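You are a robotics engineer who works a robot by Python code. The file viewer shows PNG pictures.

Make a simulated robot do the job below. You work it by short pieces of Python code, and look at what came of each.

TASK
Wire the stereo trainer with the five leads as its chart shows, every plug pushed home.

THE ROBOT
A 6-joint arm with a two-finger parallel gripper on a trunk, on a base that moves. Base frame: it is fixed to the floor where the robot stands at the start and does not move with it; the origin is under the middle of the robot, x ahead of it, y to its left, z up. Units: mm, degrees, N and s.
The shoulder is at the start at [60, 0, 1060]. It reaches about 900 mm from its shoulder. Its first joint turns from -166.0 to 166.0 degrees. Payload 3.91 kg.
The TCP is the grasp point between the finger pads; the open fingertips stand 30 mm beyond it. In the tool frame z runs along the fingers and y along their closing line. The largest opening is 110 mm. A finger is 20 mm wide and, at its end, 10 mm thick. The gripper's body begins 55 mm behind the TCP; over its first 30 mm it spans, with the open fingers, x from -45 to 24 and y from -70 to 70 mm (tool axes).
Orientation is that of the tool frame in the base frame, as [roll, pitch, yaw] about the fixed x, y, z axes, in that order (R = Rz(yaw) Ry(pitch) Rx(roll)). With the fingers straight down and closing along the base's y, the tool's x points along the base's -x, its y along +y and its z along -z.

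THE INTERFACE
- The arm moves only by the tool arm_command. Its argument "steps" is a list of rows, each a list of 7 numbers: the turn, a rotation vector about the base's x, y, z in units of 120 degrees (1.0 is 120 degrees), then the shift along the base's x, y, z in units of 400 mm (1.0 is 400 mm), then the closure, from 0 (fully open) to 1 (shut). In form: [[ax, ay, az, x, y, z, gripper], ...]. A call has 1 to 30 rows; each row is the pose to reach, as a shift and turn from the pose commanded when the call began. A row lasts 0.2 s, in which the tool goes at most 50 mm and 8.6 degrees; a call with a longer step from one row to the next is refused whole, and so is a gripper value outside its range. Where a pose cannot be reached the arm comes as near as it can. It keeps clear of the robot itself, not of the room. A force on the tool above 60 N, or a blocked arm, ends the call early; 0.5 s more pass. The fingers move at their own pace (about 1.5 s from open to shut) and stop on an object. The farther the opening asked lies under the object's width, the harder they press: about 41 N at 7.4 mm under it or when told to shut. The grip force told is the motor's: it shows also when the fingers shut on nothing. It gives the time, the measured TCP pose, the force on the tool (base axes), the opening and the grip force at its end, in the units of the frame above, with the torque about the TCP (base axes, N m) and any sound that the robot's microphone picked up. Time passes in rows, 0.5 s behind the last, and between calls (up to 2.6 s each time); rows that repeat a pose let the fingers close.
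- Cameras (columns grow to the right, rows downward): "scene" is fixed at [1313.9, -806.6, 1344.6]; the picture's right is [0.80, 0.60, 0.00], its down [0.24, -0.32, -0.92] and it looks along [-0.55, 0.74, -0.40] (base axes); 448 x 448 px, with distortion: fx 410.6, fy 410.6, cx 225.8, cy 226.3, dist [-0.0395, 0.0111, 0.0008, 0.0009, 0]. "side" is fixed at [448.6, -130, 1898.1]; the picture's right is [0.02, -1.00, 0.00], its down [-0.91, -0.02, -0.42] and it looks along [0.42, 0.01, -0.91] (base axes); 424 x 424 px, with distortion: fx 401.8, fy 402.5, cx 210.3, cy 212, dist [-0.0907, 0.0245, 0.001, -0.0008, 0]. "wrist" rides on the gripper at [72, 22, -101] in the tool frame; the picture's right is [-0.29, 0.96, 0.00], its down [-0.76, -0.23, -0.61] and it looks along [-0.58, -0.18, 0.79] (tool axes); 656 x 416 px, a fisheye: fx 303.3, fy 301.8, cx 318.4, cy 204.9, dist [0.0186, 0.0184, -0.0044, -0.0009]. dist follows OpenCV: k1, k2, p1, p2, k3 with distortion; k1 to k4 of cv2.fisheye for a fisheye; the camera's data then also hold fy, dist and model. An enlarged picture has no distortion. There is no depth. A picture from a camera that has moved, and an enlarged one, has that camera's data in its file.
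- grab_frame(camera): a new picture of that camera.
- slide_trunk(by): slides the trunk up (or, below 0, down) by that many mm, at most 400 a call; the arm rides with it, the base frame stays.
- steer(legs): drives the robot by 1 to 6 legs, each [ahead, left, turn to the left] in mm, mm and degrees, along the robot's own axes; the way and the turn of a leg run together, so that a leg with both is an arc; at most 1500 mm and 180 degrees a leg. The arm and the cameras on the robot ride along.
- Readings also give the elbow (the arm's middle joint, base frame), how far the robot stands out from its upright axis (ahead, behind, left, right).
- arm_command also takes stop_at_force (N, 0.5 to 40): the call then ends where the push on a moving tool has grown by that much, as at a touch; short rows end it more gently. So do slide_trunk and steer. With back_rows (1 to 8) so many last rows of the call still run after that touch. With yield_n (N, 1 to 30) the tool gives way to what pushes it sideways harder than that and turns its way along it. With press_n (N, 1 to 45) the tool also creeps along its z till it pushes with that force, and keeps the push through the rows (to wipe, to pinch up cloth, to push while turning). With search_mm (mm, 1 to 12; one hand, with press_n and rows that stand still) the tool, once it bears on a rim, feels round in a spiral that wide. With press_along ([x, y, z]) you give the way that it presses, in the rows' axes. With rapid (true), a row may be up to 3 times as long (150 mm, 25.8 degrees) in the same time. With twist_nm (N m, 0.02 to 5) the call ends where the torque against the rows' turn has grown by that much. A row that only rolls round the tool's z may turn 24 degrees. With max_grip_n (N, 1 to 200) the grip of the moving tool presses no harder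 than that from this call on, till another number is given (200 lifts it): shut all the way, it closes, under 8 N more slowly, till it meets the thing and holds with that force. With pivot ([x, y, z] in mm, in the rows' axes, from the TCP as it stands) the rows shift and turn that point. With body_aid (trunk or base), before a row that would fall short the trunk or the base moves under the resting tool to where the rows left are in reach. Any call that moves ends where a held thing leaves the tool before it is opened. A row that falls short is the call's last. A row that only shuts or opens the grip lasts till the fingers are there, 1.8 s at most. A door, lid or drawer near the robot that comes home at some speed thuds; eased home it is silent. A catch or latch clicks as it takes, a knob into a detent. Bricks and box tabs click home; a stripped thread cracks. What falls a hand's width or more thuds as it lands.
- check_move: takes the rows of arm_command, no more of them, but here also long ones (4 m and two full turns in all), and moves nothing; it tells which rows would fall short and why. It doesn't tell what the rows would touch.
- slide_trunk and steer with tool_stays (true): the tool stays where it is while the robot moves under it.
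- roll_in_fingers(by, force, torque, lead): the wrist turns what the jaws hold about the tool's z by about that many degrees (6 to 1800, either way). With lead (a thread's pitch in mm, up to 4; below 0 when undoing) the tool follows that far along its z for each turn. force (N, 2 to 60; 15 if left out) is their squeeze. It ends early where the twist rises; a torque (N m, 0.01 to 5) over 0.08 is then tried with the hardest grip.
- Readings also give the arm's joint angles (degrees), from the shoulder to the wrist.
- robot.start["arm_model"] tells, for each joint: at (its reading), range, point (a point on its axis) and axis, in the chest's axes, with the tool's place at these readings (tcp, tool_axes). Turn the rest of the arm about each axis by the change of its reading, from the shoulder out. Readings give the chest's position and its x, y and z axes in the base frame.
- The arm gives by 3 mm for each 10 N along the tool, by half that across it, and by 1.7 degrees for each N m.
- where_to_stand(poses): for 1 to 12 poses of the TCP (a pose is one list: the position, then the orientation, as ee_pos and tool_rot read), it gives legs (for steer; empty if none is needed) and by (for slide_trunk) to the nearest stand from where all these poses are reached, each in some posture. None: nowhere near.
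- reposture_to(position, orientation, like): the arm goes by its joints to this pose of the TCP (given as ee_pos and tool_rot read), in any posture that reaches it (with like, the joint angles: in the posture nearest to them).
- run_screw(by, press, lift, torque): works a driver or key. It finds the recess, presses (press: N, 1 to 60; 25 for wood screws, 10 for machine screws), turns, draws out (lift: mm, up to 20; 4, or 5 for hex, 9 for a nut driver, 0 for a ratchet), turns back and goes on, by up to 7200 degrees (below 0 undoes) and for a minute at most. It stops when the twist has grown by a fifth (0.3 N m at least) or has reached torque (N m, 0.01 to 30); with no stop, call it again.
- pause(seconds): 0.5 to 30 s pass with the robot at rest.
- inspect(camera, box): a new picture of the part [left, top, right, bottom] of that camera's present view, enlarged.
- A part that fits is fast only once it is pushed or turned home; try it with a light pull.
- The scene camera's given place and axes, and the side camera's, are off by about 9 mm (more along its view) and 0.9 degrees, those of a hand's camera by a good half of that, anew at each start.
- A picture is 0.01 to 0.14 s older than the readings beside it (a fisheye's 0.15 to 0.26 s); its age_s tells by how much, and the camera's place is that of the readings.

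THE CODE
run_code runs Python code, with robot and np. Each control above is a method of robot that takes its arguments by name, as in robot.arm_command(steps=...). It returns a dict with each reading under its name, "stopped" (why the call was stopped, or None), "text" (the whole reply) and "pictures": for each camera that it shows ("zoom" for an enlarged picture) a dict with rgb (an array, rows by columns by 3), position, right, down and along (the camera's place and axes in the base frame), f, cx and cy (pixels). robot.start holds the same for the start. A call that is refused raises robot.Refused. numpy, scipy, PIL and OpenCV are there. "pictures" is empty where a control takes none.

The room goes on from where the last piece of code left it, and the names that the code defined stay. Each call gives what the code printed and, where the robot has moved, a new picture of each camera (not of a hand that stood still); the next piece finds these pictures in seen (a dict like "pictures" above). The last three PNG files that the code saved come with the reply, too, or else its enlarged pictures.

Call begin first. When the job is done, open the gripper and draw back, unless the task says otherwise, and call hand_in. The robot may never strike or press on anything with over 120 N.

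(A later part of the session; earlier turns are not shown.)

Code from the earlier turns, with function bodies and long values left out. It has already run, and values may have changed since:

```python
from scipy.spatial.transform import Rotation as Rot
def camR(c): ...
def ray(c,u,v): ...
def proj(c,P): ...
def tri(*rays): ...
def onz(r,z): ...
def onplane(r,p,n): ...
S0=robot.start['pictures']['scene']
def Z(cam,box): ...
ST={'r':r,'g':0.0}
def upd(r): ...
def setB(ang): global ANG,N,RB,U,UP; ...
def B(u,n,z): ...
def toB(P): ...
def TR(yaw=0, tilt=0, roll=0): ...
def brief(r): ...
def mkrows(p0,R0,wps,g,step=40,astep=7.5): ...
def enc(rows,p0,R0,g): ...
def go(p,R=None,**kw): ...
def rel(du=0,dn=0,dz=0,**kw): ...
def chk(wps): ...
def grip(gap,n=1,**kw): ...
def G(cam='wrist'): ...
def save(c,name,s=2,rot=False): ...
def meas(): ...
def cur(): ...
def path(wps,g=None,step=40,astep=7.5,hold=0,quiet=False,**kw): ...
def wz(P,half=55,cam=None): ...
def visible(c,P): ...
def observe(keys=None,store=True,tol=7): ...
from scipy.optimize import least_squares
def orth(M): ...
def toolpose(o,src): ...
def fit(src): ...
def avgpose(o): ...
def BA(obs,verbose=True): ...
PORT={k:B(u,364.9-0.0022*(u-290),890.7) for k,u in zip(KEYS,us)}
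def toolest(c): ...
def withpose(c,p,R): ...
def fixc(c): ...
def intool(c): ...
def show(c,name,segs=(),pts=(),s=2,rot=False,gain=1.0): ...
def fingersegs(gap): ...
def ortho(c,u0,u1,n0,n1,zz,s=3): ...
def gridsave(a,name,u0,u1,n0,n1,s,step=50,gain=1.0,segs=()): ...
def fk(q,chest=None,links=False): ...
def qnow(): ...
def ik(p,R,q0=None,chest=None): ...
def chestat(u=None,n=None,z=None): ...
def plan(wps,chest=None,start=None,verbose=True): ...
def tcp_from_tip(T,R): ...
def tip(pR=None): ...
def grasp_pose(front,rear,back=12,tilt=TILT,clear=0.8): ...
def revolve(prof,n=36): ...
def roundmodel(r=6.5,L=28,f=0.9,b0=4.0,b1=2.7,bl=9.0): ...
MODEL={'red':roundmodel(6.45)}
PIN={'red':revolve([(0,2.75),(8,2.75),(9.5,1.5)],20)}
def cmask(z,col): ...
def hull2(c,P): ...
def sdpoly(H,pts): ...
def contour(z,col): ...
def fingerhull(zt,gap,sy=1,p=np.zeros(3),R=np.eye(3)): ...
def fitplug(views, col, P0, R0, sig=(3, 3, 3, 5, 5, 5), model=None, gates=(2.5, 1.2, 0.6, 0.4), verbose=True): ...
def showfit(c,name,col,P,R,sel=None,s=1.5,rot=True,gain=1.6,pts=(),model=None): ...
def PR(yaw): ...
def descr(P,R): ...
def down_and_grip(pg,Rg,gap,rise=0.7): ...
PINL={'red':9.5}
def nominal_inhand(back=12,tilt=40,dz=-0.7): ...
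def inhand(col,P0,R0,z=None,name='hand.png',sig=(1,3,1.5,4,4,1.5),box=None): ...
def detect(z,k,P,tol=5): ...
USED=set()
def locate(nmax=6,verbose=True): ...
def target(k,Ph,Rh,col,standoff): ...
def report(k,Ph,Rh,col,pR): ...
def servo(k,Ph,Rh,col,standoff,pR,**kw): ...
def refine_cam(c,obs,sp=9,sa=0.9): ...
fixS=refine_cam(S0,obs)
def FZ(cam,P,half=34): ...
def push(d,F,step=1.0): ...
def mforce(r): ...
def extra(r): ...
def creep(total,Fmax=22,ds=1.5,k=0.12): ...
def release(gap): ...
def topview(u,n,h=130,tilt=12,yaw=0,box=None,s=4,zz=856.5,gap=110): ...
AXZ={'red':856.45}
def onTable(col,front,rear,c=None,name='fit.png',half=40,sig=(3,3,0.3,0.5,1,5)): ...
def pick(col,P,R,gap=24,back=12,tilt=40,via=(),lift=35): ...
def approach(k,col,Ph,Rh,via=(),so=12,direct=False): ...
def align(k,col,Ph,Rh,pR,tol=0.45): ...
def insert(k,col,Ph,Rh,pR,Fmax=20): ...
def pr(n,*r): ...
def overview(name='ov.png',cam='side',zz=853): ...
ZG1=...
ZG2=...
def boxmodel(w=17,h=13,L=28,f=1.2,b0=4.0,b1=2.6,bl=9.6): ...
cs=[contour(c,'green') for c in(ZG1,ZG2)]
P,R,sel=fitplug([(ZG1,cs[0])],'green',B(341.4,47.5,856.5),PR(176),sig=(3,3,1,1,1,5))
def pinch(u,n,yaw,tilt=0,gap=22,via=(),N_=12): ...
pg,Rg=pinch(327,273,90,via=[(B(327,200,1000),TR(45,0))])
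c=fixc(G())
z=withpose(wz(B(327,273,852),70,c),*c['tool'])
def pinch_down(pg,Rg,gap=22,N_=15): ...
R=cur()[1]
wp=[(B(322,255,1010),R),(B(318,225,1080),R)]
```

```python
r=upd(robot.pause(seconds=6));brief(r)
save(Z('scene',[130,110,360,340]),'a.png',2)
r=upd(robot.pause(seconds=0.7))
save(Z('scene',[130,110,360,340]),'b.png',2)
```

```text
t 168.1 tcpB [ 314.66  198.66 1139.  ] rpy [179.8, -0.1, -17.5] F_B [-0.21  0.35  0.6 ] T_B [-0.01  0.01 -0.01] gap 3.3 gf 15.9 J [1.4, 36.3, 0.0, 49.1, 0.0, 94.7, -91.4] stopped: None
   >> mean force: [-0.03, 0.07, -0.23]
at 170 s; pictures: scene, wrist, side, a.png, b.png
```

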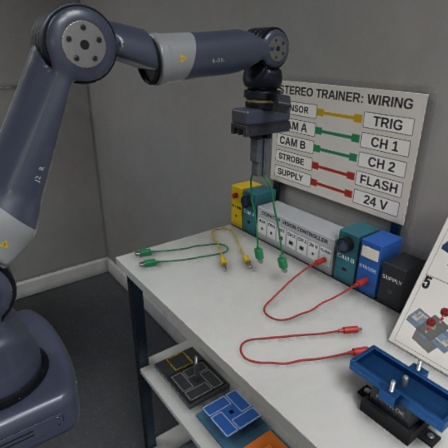

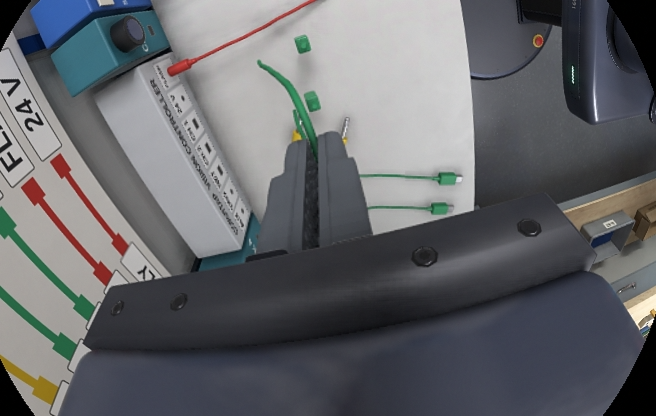

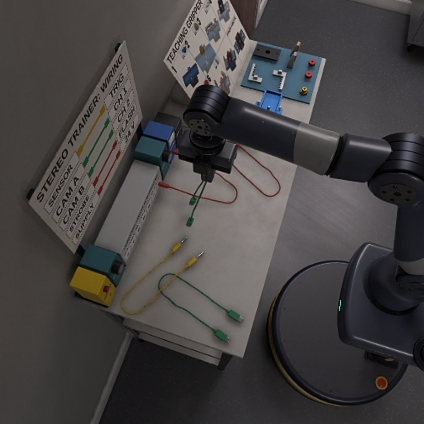

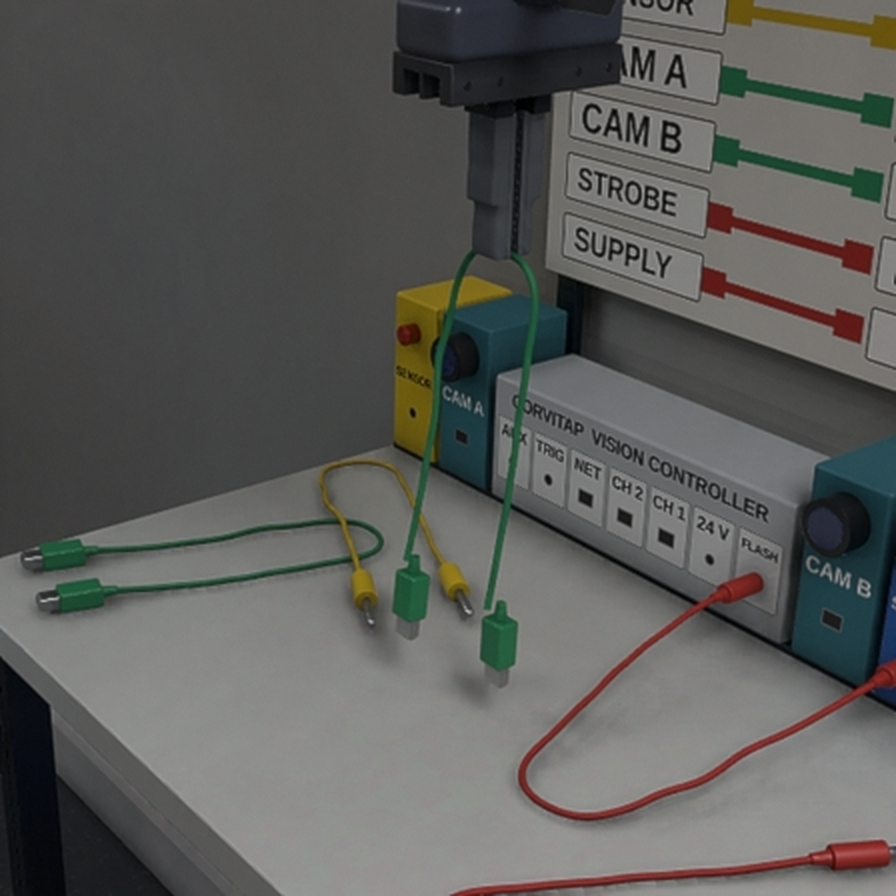

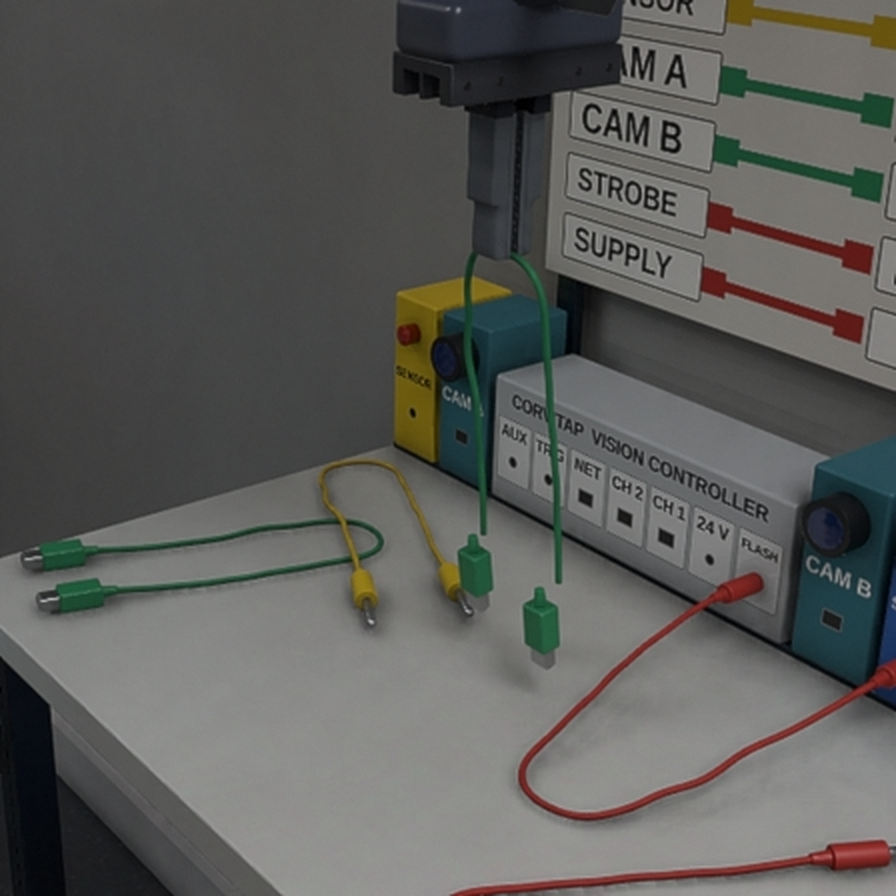

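```python
wp=[(B(312,205,1155),TR(85,0)),(B(312,210,1155),TR(0,0)),(B(311,222,1155),TR(-90,0))]
if plan(wp):
    path(wp,step=6,astep=3.5,hold=1)
    r=upd(robot.pause(seconds=15))
    save(Z('scene',[130,110,360,340]),'a.png',2)
    path([(B(311,222,1132),None),(B(311,205,1118),None),(B(311,180,1105),None)],step=4,hold=3)
    save(Z('scene',[130,130,350,350]),'b.png',2)
```

```text
q [  1.  37.  45.   0.  98. -86.] err 0.0
  q [ 1. 38. 44.  0. 98. -1.] err 0.0
  q [  1.  41.  40.   0. 100.  89.] err 0.0
worst 0.0 min|pitch| 98 limit margin 15
t 184.6 tcpB [ 309.58  220.01 1154.2 ] rpy [-179.5, -0.1, 163.1] F_B [-1.37 -0.32  0.1 ] T_B [-0.04 -0.02 -0.05] gap 3.5 gf 16.1 J [1.1, 40.8, 0.0, 39.4, 0.2, 100.3, 88.4] stopped: None
t 204.5 tcpB [ 310.3   178.03 1104.5 ] rpy [-179.5, -0.3, 163.1] F_B [0.17 0.47 0.4 ] T_B [ 0.    0.03 -0.02] gap 3.5 gf 16.6 J [1.2, 33.4, 0.0, 59.4, 0.2, 87.6, 88.2] stopped: None
   >> mean force: [0.01, 0.0, -0.07]
at 205 s; pictures: scene, wrist, side, a.png, b.png
```

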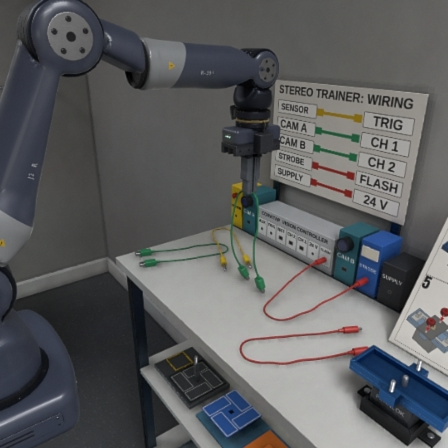

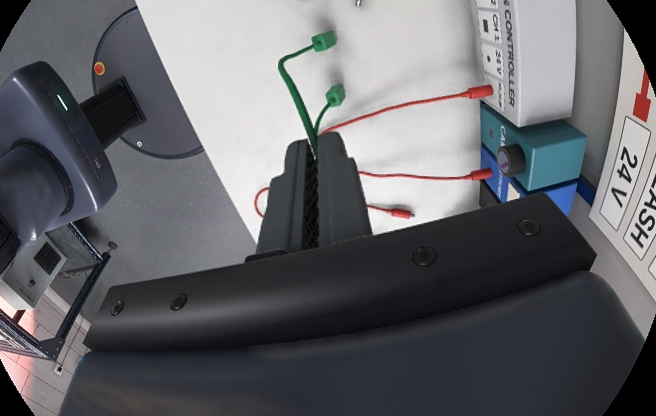

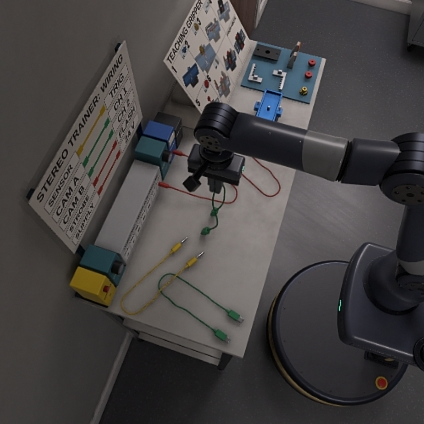

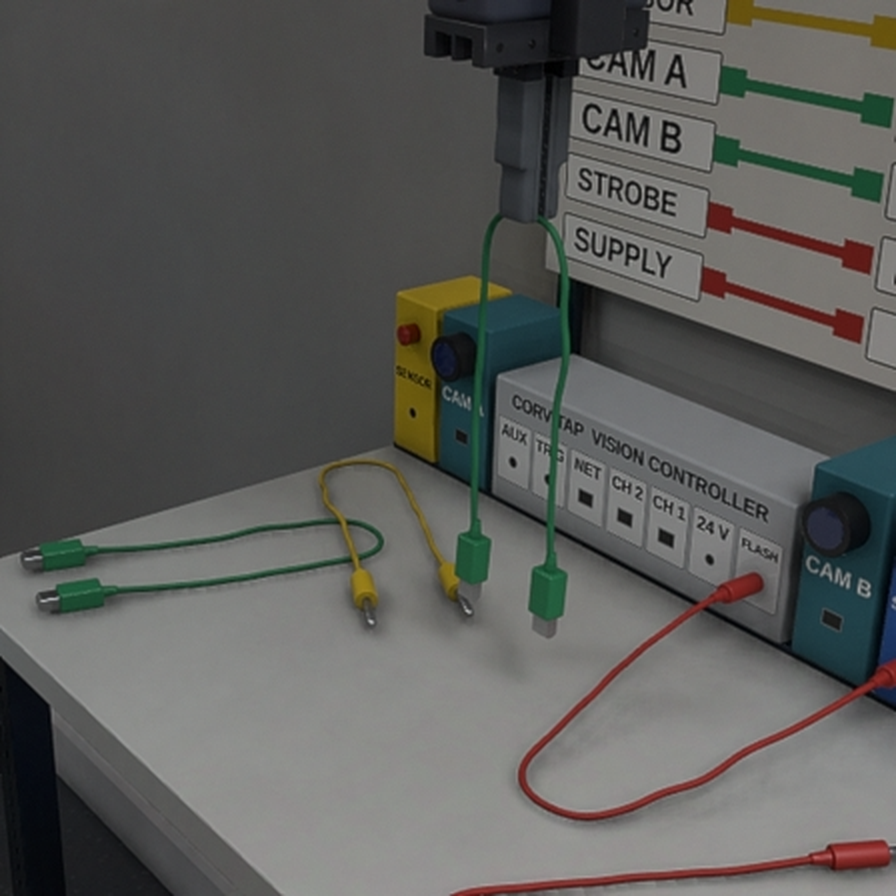

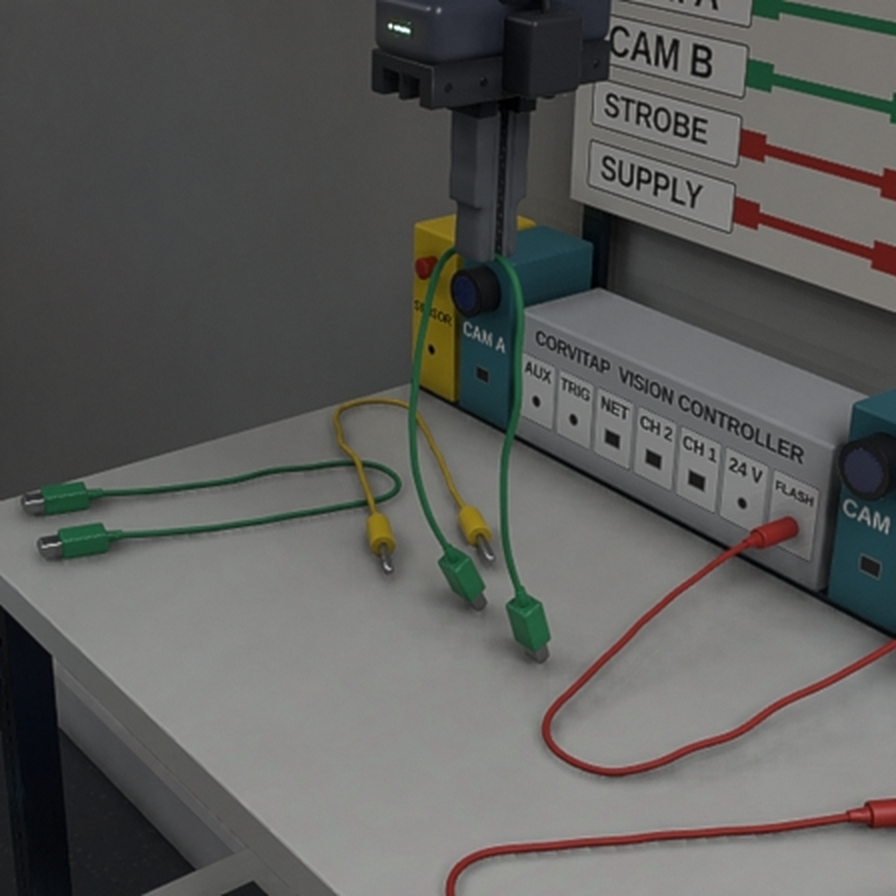

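```python
print(toB(onz(ray(fixS(S0),263,292),851)))
wp=[(B(311,n,880+h),cur()[1]) for n,h in[(145,190),(100,140),(40,75),(-15,22),(-28,4)]]
if plan(wp):
    path(wp,step=8,hold=3)
    save(Z('scene',[110,190,330,410]),'b.png',2)
```

```text
[347.66 196.64 851.  ]
  q [ 1. 29. 72.  0. 79. 89.] err 0.0
  q [ 1. 25. 87.  0. 68. 88.] err 0.0
  q [  2.  23. 103.   0.  54.  88.] err 0.0
  q [  2.  24. 116.   0.  40.  88.] err 0.0
  q [  2.  25. 119.   0.  36.  88.] err 0.0
worst 0.0 min|pitch| 36 limit margin 33
t 214.4 tcpB [310.31 -27.47 885.2 ] rpy [-179.5, -0.3, 163.1] F_B [-0.13  0.07  0.5 ] T_B [-0.02 -0.03  0.  ] gap 3.5 gf 16.4 J [2.0, 25.4, 0.0, 118.4, 0.3, 36.6, 87.1] stopped: None
   >> mean force: [-0.15, 0.3, -0.04]
at 214 s; pictures: scene, wrist, side, b.png
```

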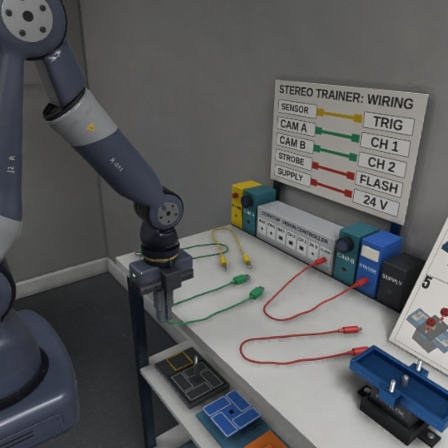

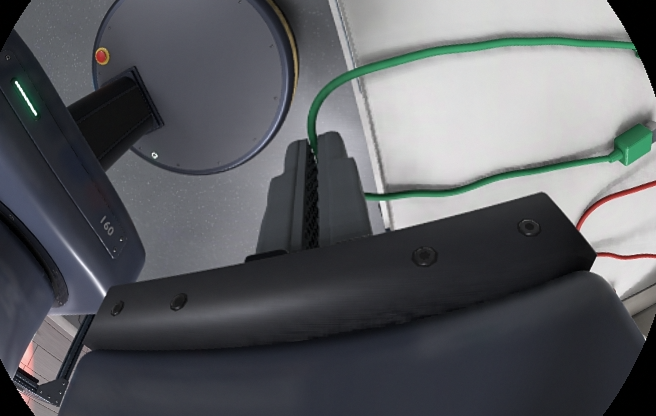

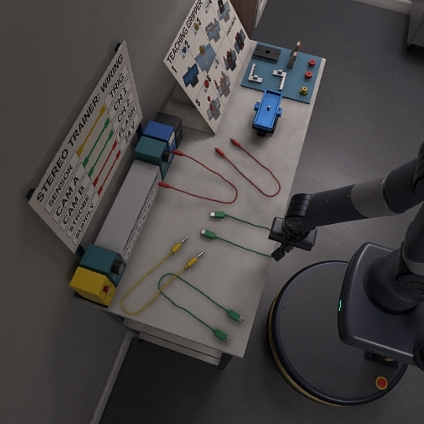

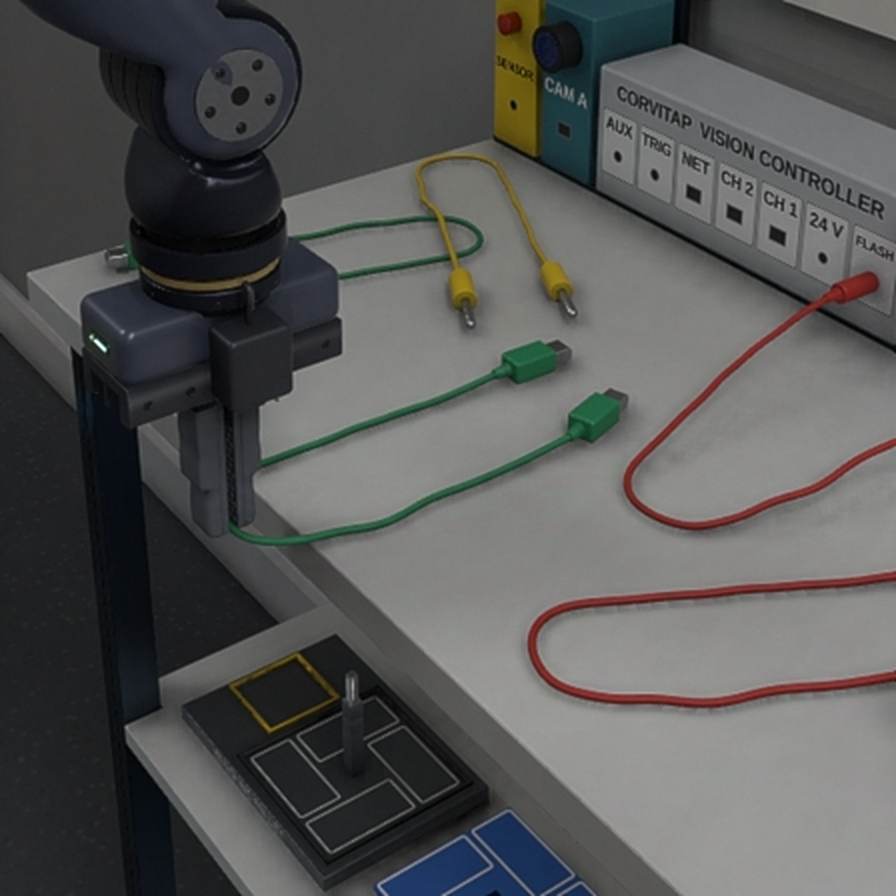

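```python
grip(16,3,max_grip_n=200)
rel(dz=60,step=15,quiet=True)
wp=[(B(310,80,1000),TR(-45,0)),(B(310,170,990),TR(0,10))]
if plan(wp): path(wp,hold=1)
r=upd(robot.slide_trunk(by=-220,tool_stays=True)); brief(r); ST['cmd']=meas()
c=topview(310,190,h=125,box=(200,440,100,330))
```

```text
t 215.4 tcpB [309.98 -28.09 884.7 ] rpy [-179.7, -0.1, 162.8] F_B [ 1.1 -0.5 -0.8] T_B [ 0.01 -0.02 -0.01] gap 16.7 gf 0.2 J [1.9, 25.3, 0.0, 118.7, 0.0, 36.2, 87.9] stopped: None
   >> mean force: [0.04, -0.03, -0.09]
  q [ 1. 24. 92.  0. 64. 43.] err 0.0
  q [ 1. 33. 82.  0. 55. -2.] err 0.0
worst 0.0 min|pitch| 53 limit margin 44
t 219.8 tcpB [309.07 168.85 990.6 ] rpy [-179.7, 9.9, -107.2] F_B [-0.32 -0.31  1.  ] T_B [ 0.02  0.04 -0.02] gap 16.7 gf 0.1 J [1.0, 32.5, 0.0, 82.2, 0.0, 55.3, -1.3] stopped: None
t 223.6 tcpB [310.89 169.73 990.7 ] rpy [-179.8, 9.9, -107.3] F_B [ 0.15 -0.48 -0.1 ] T_B [-0.02  0.04  0.04] gap 16.7 gf 0.0 J [1.1, 25.2, 0.0, 54.1, 0.0, 90.7, -1.3] stopped: None
worst 0.0 min|pitch| 87 limit margin 28
at 225 s; pictures: scene, wrist, side, o.png
```

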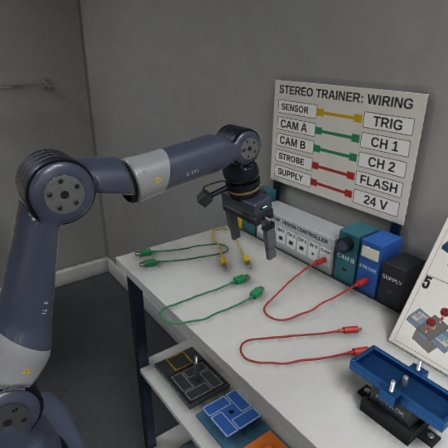

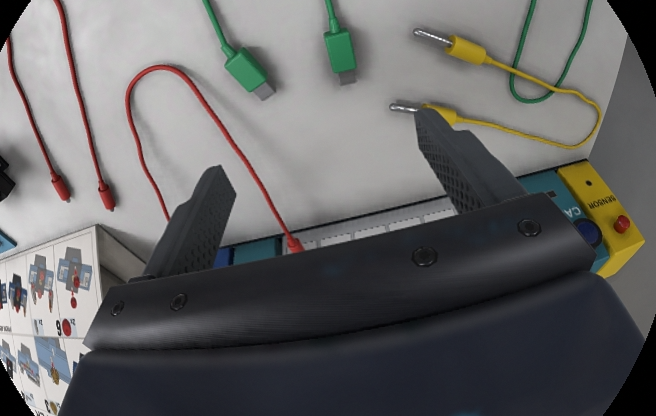

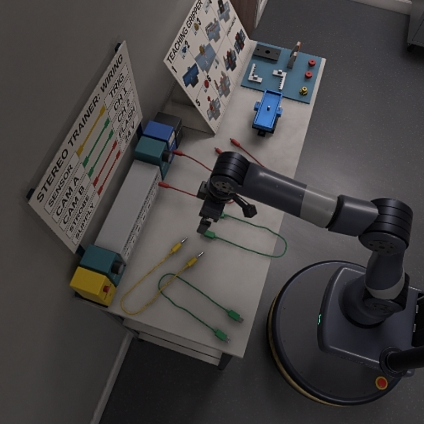

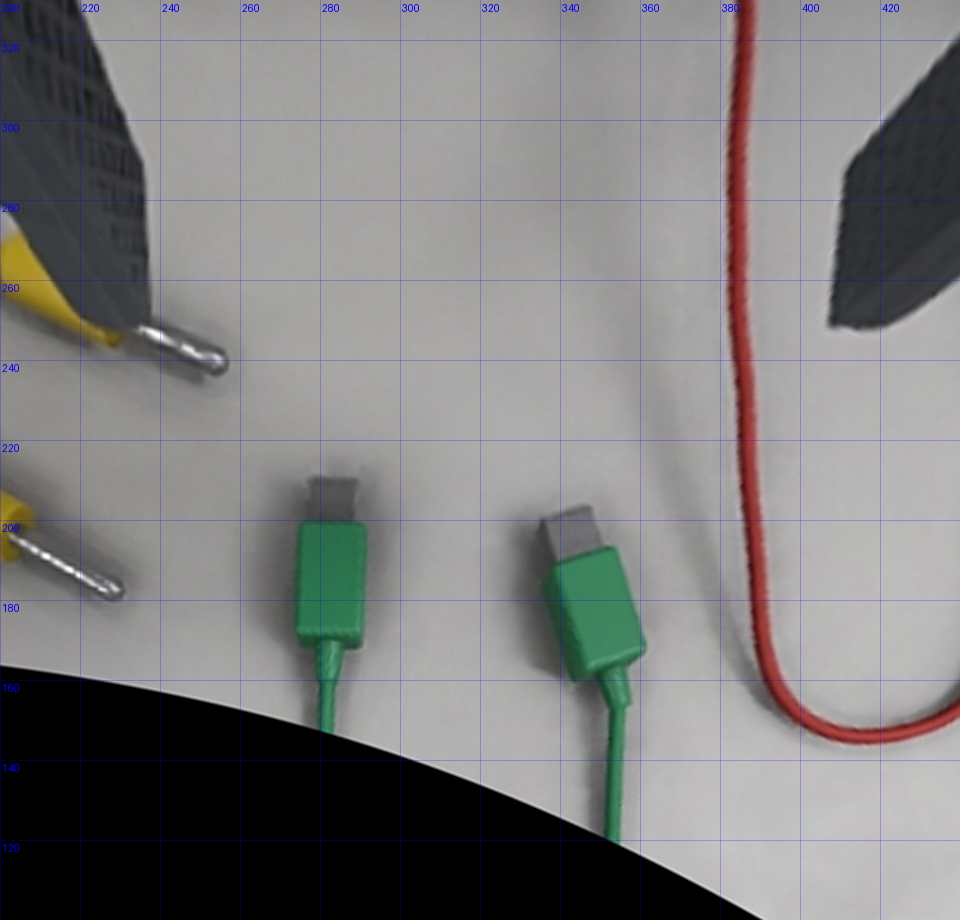

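```python
z=withpose(wz(B(315,183,856),75,c),*c['tool']);cz=contour(z,'green')
VV=[(ZG1,cs[0],B(341.4,47.5,856),176),(ZG1,cs[0],B(282,52,856),176),(z,cz,B(283,197.5,856),-2),(z,cz,B(344.5,190,856),18)]
fits=[fitplug([(c_,p_)],'green',P_,PR(y_),model=boxmodel(17,12,28,1.5),sig=(3,3,3,2,2,5),verbose=False) for c_,p_,P_,y_ in VV]
def f(x):
    m=boxmodel(x[0],x[1],28,x[2],x[3],x[4],x[5]);out=[]
    for i,((c_,_,_,_),(P,R,sel)) in enumerate(zip(VV,fits)):
        d=x[6+6*i:12+6*i];P2=P+R@d[:3];R2=R@Rot.from_rotvec(np.radians(d[3:])).as_matrix();sc=((P2-c_['position'])@c_['along'])/c_['f']
        out+=[np.min([sdpoly(hull2(c_,P2+q@R2.T),sel[0]) for q in m],0)*sc/0.25,[(P2[2]-850-x[1]/2)/1.0,np.degrees(R2[2,1])/0.3,np.degrees(R2[2,0])/0.3]]
    return np.concatenate(out)
x0=np.r_[17,12,1.5,4,2.6,9.6,np.zeros(24)]
s=least_squares(f,x0,loss='soft_l1',f_scale=0.4,jac=lambda x:np.stack([(f(x+0.03*e)-f(x-0.03*e))/0.06 for e in np.eye(30)],1),max_nfev=12)
print(s.x[:6],np.sqrt(np.mean(s.fun**2))*0.25)
MODEL['green']=boxmodel(s.x[0],s.x[1],28,*s.x[2:6]);AXZ['green']=850+s.x[1]/2;PINL['green']=13.5
P,R=onTable('green',(283,197.5),(282,170),c)
```

```text
[16.92 13.69  1.93  3.83  2.65  9.97] 0.07787522765083826
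fit n [611] rms [0.04] x [-0.1   0.39 -0.4   0.56 -0.   -0.12]
front [282.92 197.9  856.45] yaw -2.21 pitch 0.56 roll -0.00
at 225 s; pictures: fit.png
```

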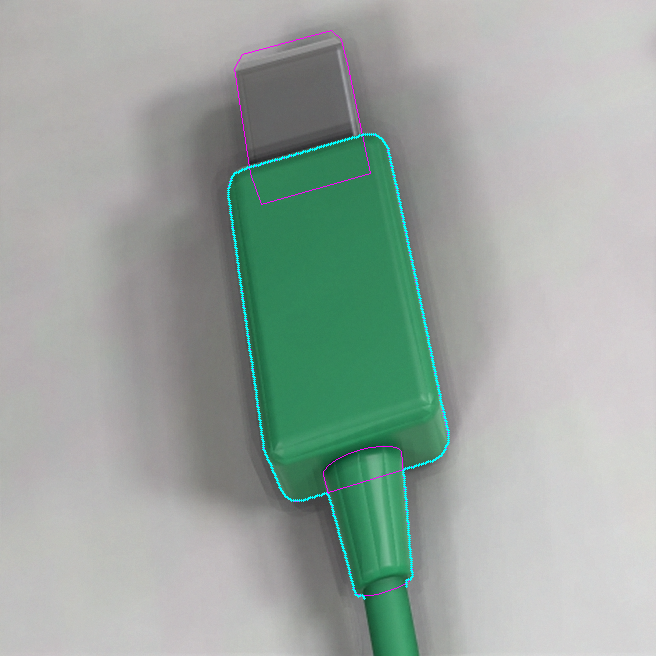

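```python
def nominal_inhand(back=12,tilt=40,dz=-0.7):
    a=np.radians(tilt);h=np.array([-np.cos(a),0,np.sin(a)]);up=np.array([-np.sin(a),0,-np.cos(a)])
    return np.array([0,0,30.])+back*h+dz*up,np.array([[0,-1,0],h,up]).T
res=pick('green',P,R,gap=28,lift=45)
if res:
    Ph,Rh=res
    pR=approach('CH2','green',Ph,Rh)
    if pR: showfit(FZ('side',PORT['CH2']-N*20),'side.png','green',pR[0]+pR[1]@Ph,pR[1]@Rh,s=2.5,rot=False,pts=[PORT[k] for k in('CH2','CH1','NET')])
```

```text
q [-4. 10. 87. -5. 43.  8.] err 0.0
  q [-4. 12. 93. -6. 34. 10.] err 0.0
  q [-4. 14. 96. -7. 31. 11.] err 0.0
worst 0.0 min|pitch| 31 limit margin 51
fit n [508] rms [0.06] x [ 0.57 -1.16 -0.57  0.47  0.19 -0.02]
front [283.44 196.72 856.27] yaw -2.22 pitch 0.47 roll 0.19
t 230.0 tcpB [280.67 165.87 879.1 ] rpy [-179.6, 40.1, -109.3] F_B [ 0.66 -0.42  1.5 ] T_B [-0.01  0.01 -0.02] gap 28.1 gf 0.1 J [-3.9, 13.7, 0.0, 96.2, -7.8, 30.5, 11.1] stopped: stopped in row 8: the force on the tool changed by as much as was asked; the commanded pose now lies on the row's line, as far along as the tool got
   >> stopped in row 8: the force on the tool changed by as much as was asked; the commanded pose now lies on the row's line, as far along as the tool got
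low corner [281.29 177.53 849.71]
t 231.6 tcpB [281.76 164.74 880.6 ] rpy [-179.5, 40.1, -109.1] F_B [ 0.22 -0.04  1.3 ] T_B [ 0.01 -0.02 -0.02] gap 15.7 gf 40.5 J [-4.0, 13.6, 0.0, 96.0, -7.8, 30.8, 11.1] stopped: None
   >> mean force: [-0.03, -0.01, 0.34]
t 232.9 tcpB [280.49 166.13 926.2 ] rpy [-179.5, 40.1, -109.1] F_B [-0.17 -0.47 -0.4 ] T_B [-0.02 -0.01 -0.01] gap 15.7 gf 41.1 J [-4.0, 11.2, 0.0, 90.5, -6.4, 38.6, 9.4] stopped: None
   >> mean force: [-0.04, 0.15, -0.28]
fit n [240] rms [0.1] x [ 0.13  1.06 -0.31  1.12 -0.04 -0.3 ]
  q [-5. 31. 65. -4. 45.  6.] err 0.0
  q [-4. 34. 62. -4. 46.  6.] err 0.0
worst 0.0 min|pitch| 41 limit margin 60
t 235.2 tcpB [260.24 308.13 916.1 ] rpy [179.9, 39.1, -107.3] F_B [ 0.01 -1.04 -0.4 ] T_B [0.04 0.01 0.01] gap 15.7 gf 40.4 J [-4.7, 33.6, 0.0, 61.9, -3.8, 45.5, 6.1] stopped: None
   >> mean force: [0.15, 0.66, -0.04]
locate ['NET', '24V', 'TRIG', 'AUX', 'CAMB'] rms 0.01 corr [-1.12 -0.1   0.96] [0.07 0.03 0.03]
CH2 pin tip - port (u,n,z) [ -0.98 -11.99   2.15] | body front [ -1.03 -25.49   2.07]  yaw -0.22 pitch 0.33 roll 0.08
at 235 s; pictures: scene, wrist, side, pre.png, hand.png, side.png
```

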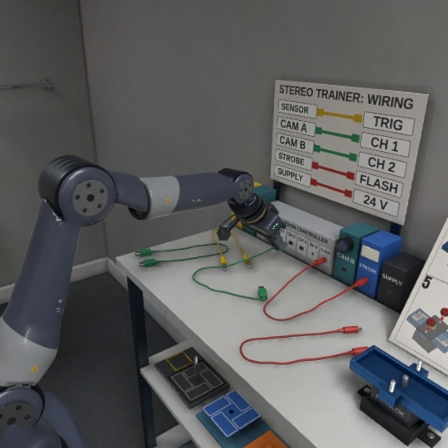

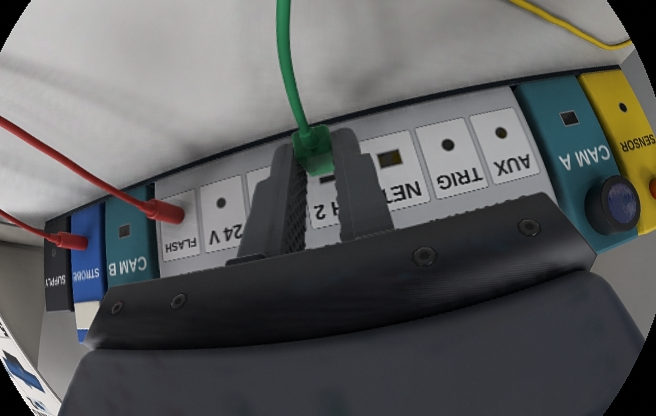

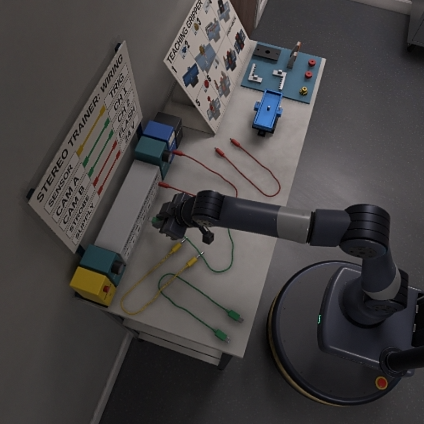

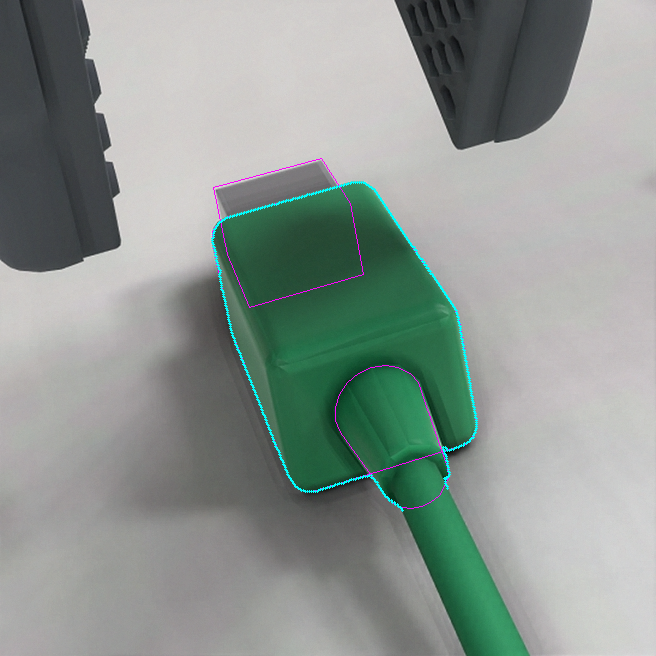

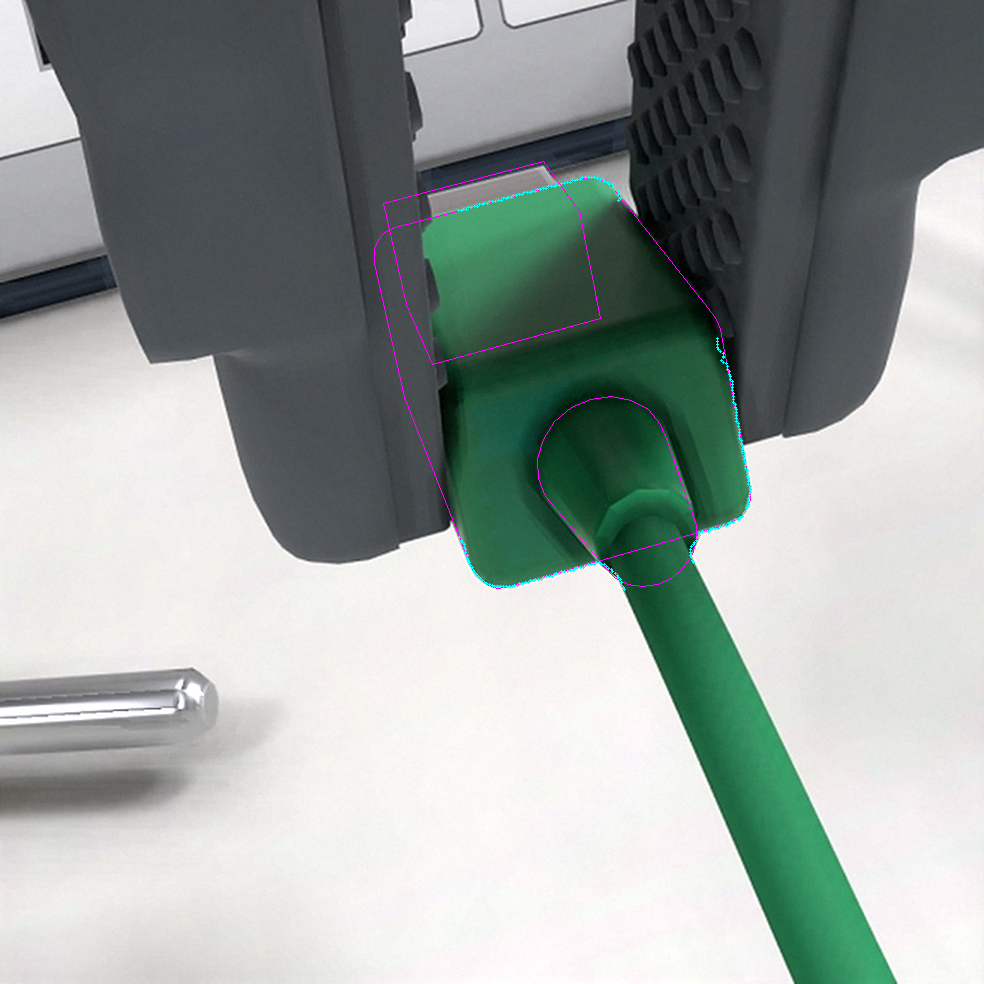

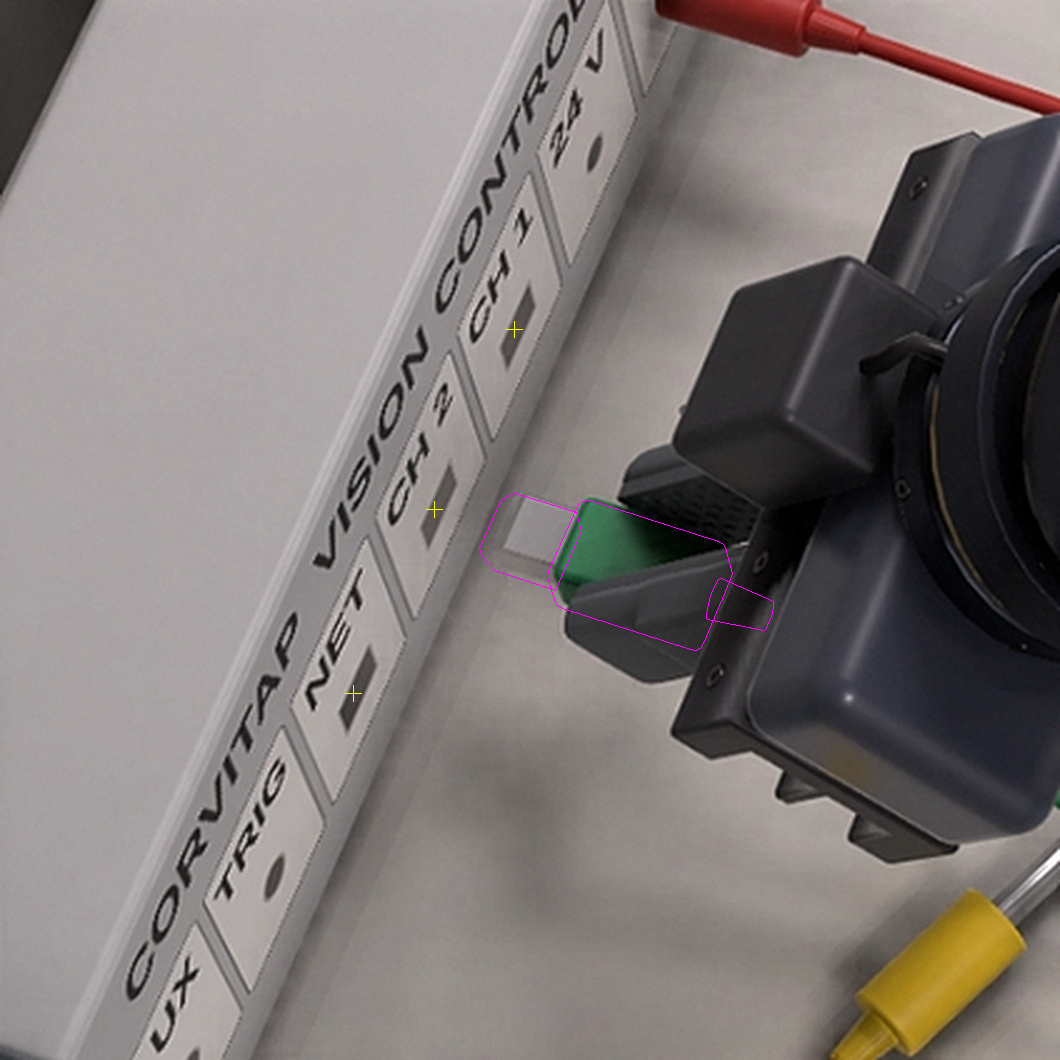

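```python
pR=align('CH2','green',Ph,Rh,pR,tol=0.55)
ok=insert('CH2','green',Ph,Rh,pR,Fmax=22);print('snap',ok)
save(FZ('side',PORT['CH2']-N*10),'side.png',2)
```

```text
CH2 pin tip - port (u,n,z) [ 0.69 -3.36 -0.96] | body front [  0.64 -16.86  -0.91]  yaw -0.21 pitch -0.22 roll 0.35
CH2 pin tip - port (u,n,z) [-0.62 -4.02  0.58] | body front [ -0.6  -17.52   0.64]  yaw 0.07 pitch -0.25 roll -0.23
CH2 pin tip - port (u,n,z) [ 0.33 -3.51 -0.1 ] | body front [  0.23 -17.01  -0.1 ]  yaw -0.41 pitch -0.00 roll 0.17
CH2 pin tip - port (u,n,z) [ 0.33 -3.51 -0.1 ] | body front [  0.23 -17.01  -0.1 ]  yaw -0.41 pitch -0.00 roll 0.17
F [ 0.2  -0.3  -0.21] []
  +3.0 tip [259.69 344.09 891.05] F [-0.9  -3.89 -0.45] gap 15.7 []
  +6.0 tip [259.95 346.38 890.59] F [-1.2  -4.51  0.29] gap 15.7 []
  +7.5 tip [259.96 346.72 890.69] F [-0.99 -6.18  0.72] gap 15.7 []
  +9.0 tip [260.13 347.67 891.89] F [ 0.03 -7.96 -0.43] gap 15.7 []
  +10.5 tip [260.12 347.85 891.06] F [  0.31 -10.81   0.06] gap 15.7 []
  +12.0 tip [260.22 349.92 891.09] F [-0.25 -8.91 -0.37] gap 15.7 []
  +13.5 tip [259.64 352.55 890.59] F [-0.34 -9.36  0.55] gap 15.7 ['heard: snap']
  +15.0 tip [259.64 352.55 890.59] F [ -0.66 -10.65   0.5 ] gap 15.7 []
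  +16.5 tip [259.55 352.66 890.62] F [ -0.26 -14.03   0.04] gap 15.7 []
  +18.0 tip [259.55 352.68 890.76] F [ -0.01 -17.81  -1.41] gap 15.7 []
CH2 pin tip - port (u,n,z) [ 0.37 14.17 -0.01] | body front [0.27 0.67 0.19]  yaw -0.42 pitch -0.85 roll 0.18
snap True
at 253 s; pictures: scene, wrist, side, side.png
```

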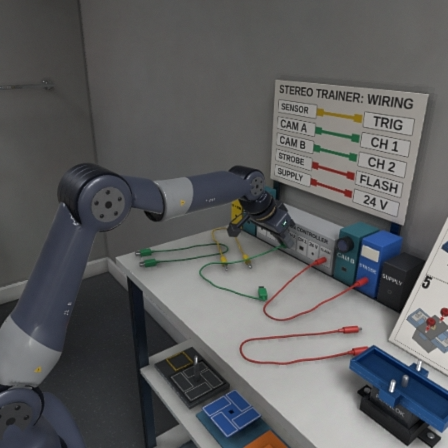

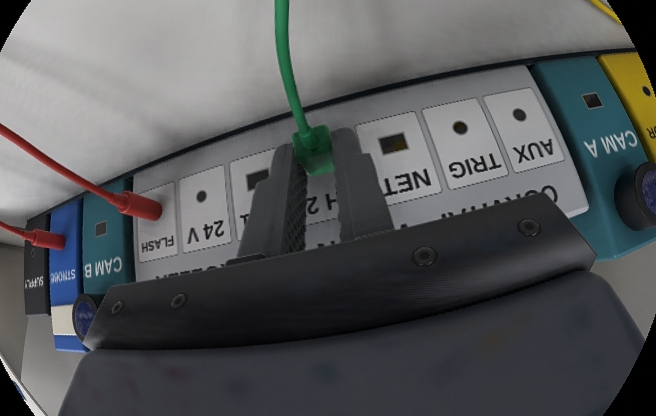

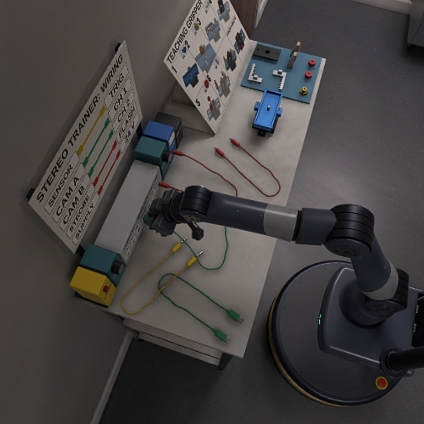

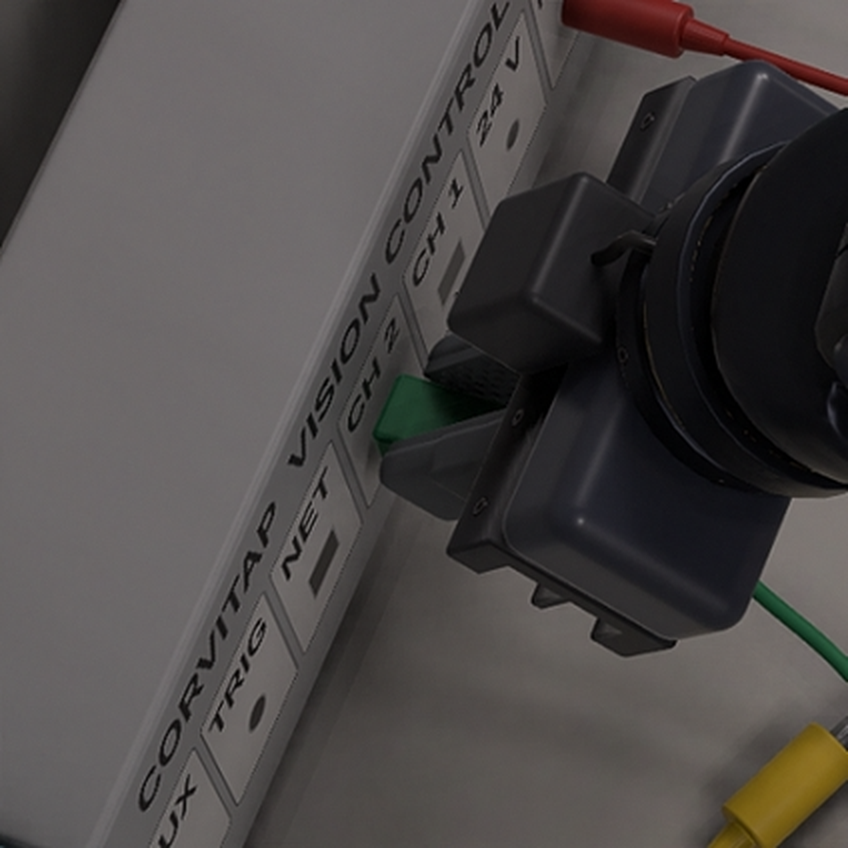

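```python
release(24);USED.add('CH2')
c=topview(330,175,h=135,box=(170,450,60,330))
```

```text
unload [-0.73 -7.27  0.54]
  unload [-0.58 -0.82  1.71]
t 256.2 tcpB [260.03 334.04 913.7 ] rpy [179.7, 38.9, -107.4] F_B [-0.1  -0.03  0.1 ] T_B [-0.01 -0.   -0.01] gap 23.5 gf 0.1 J [-4.2, 38.1, 0.0, 55.1, -3.2, 47.9, 5.4] stopped: None
   >> mean force: [-0.32, 0.19, 0.07]
t 258.8 tcpB [260.52 302.87 961.  ] rpy [179.7, 38.9, -107.4] F_B [ 0.   0.  -0.5] T_B [-0.01 -0.    0.  ] gap 23.5 gf 0.1 J [-4.5, 32.1, 0.0, 56.5, -3.2, 52.5, 5.3] stopped: None
worst 0.0 min|pitch| 70 limit margin 28
at 260 s; pictures: scene, wrist, side, o.png
```

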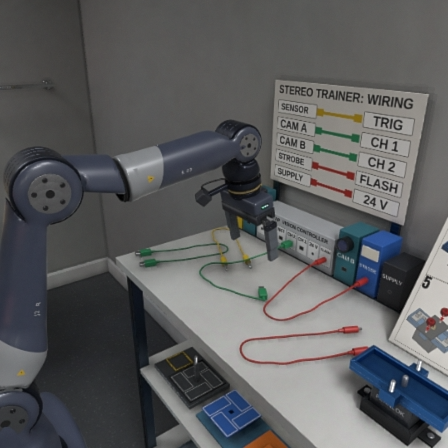

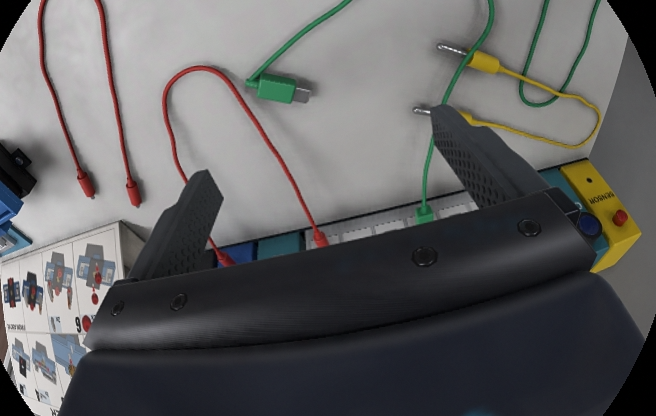

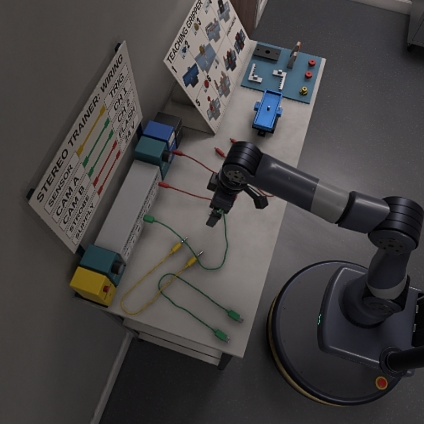

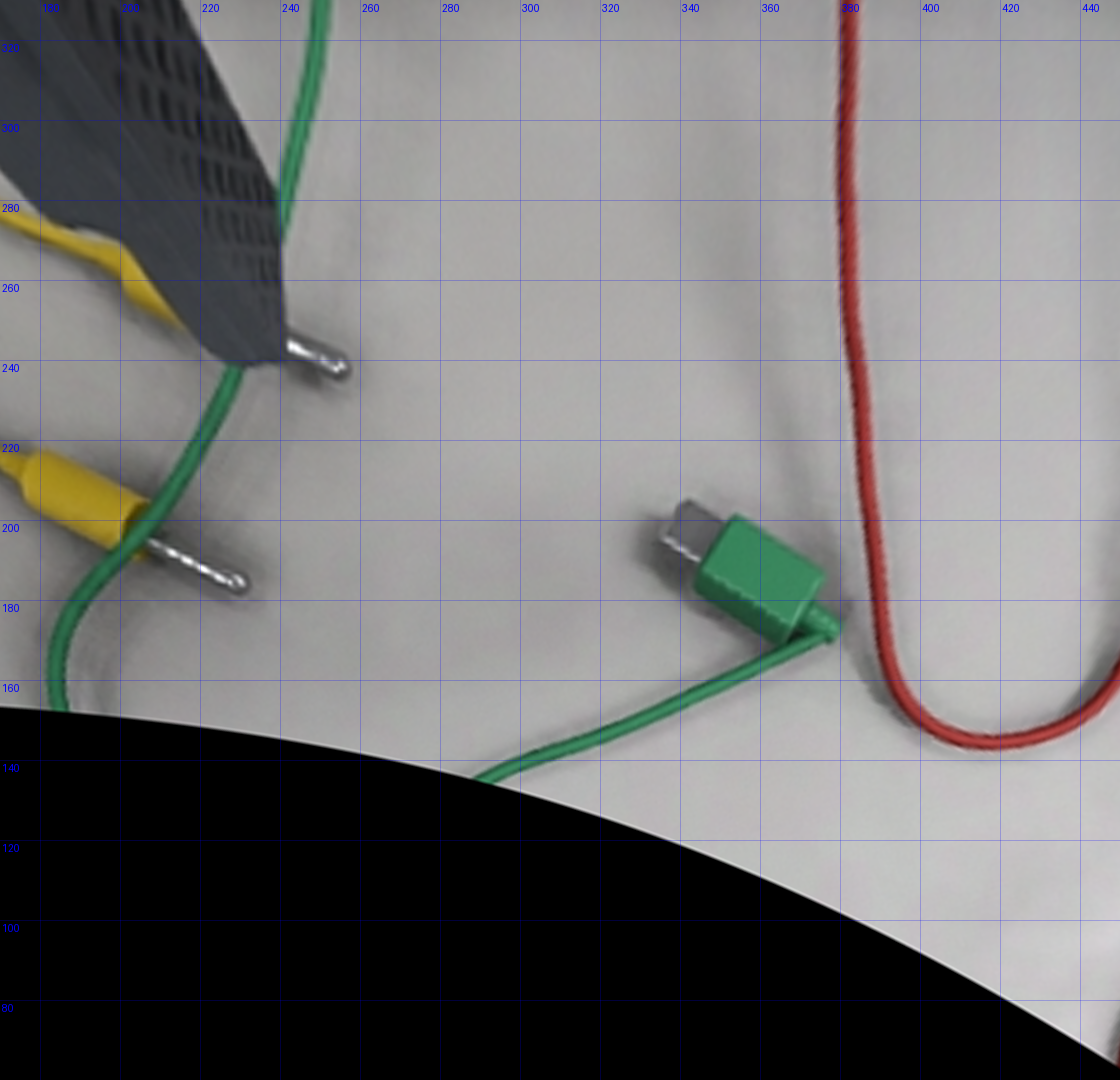

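```python
P,R=onTable('green',(349,194),(371.5,178),c,sig=(3,3,0.3,0.5,3,5))
f=toB(P)[:2];d=(R[:,1]@RB)[:2]
pg,Rg,yaw=grasp_pose(f,f-d,12,40)
wp=[(pg+UP*80,Rg),(pg+UP*24,Rg)]
if plan(wp+[(pg,Rg)]):
    path(wp,g=1-24/110,hold=3)
    P,R=onTable('green',f,f-d,half=75,name='pre.png',sig=(2,1,0.5,1,2,3))
    save(FZ('side',P,30),'side.png',2)
```

```text
fit n [564] rms [0.07] x [-1.59  0.64 -0.76  0.26  0.97  1.98]
front [347.56 193.08 856.08] yaw 56.57 pitch 0.28 roll 0.97
  q [ 23.  26.  65.  40.  82. -83.] err 0.0
  q [ 23.  28.  72.  41.  75. -89.] err 0.0
  q [ 23.  29.  75.  42.  72. -92.] err 0.0
worst 0.0 min|pitch| 72 limit margin 33
t 263.3 tcpB [374.42 175.59 905.7 ] rpy [179.7, 39.9, -51.0] F_B [-0.16 -0.15 -0.3 ] T_B [-0.01 -0.   -0.02] gap 23.6 gf 0.0 J [23.0, 28.1, 0.0, 72.3, 40.7, 75.6, -88.7] stopped: None
   >> mean force: [0.03, 0.21, -0.38]
fit n [324] rms [0.07] x [ 0.93  1.78 -0.96  0.53  0.07 -0.08]
front [346.58 194.84 855.89] yaw 56.48 pitch 0.53 roll 0.07
at 263 s; pictures: scene, wrist, side, fit.png, pre.png, side.png
```

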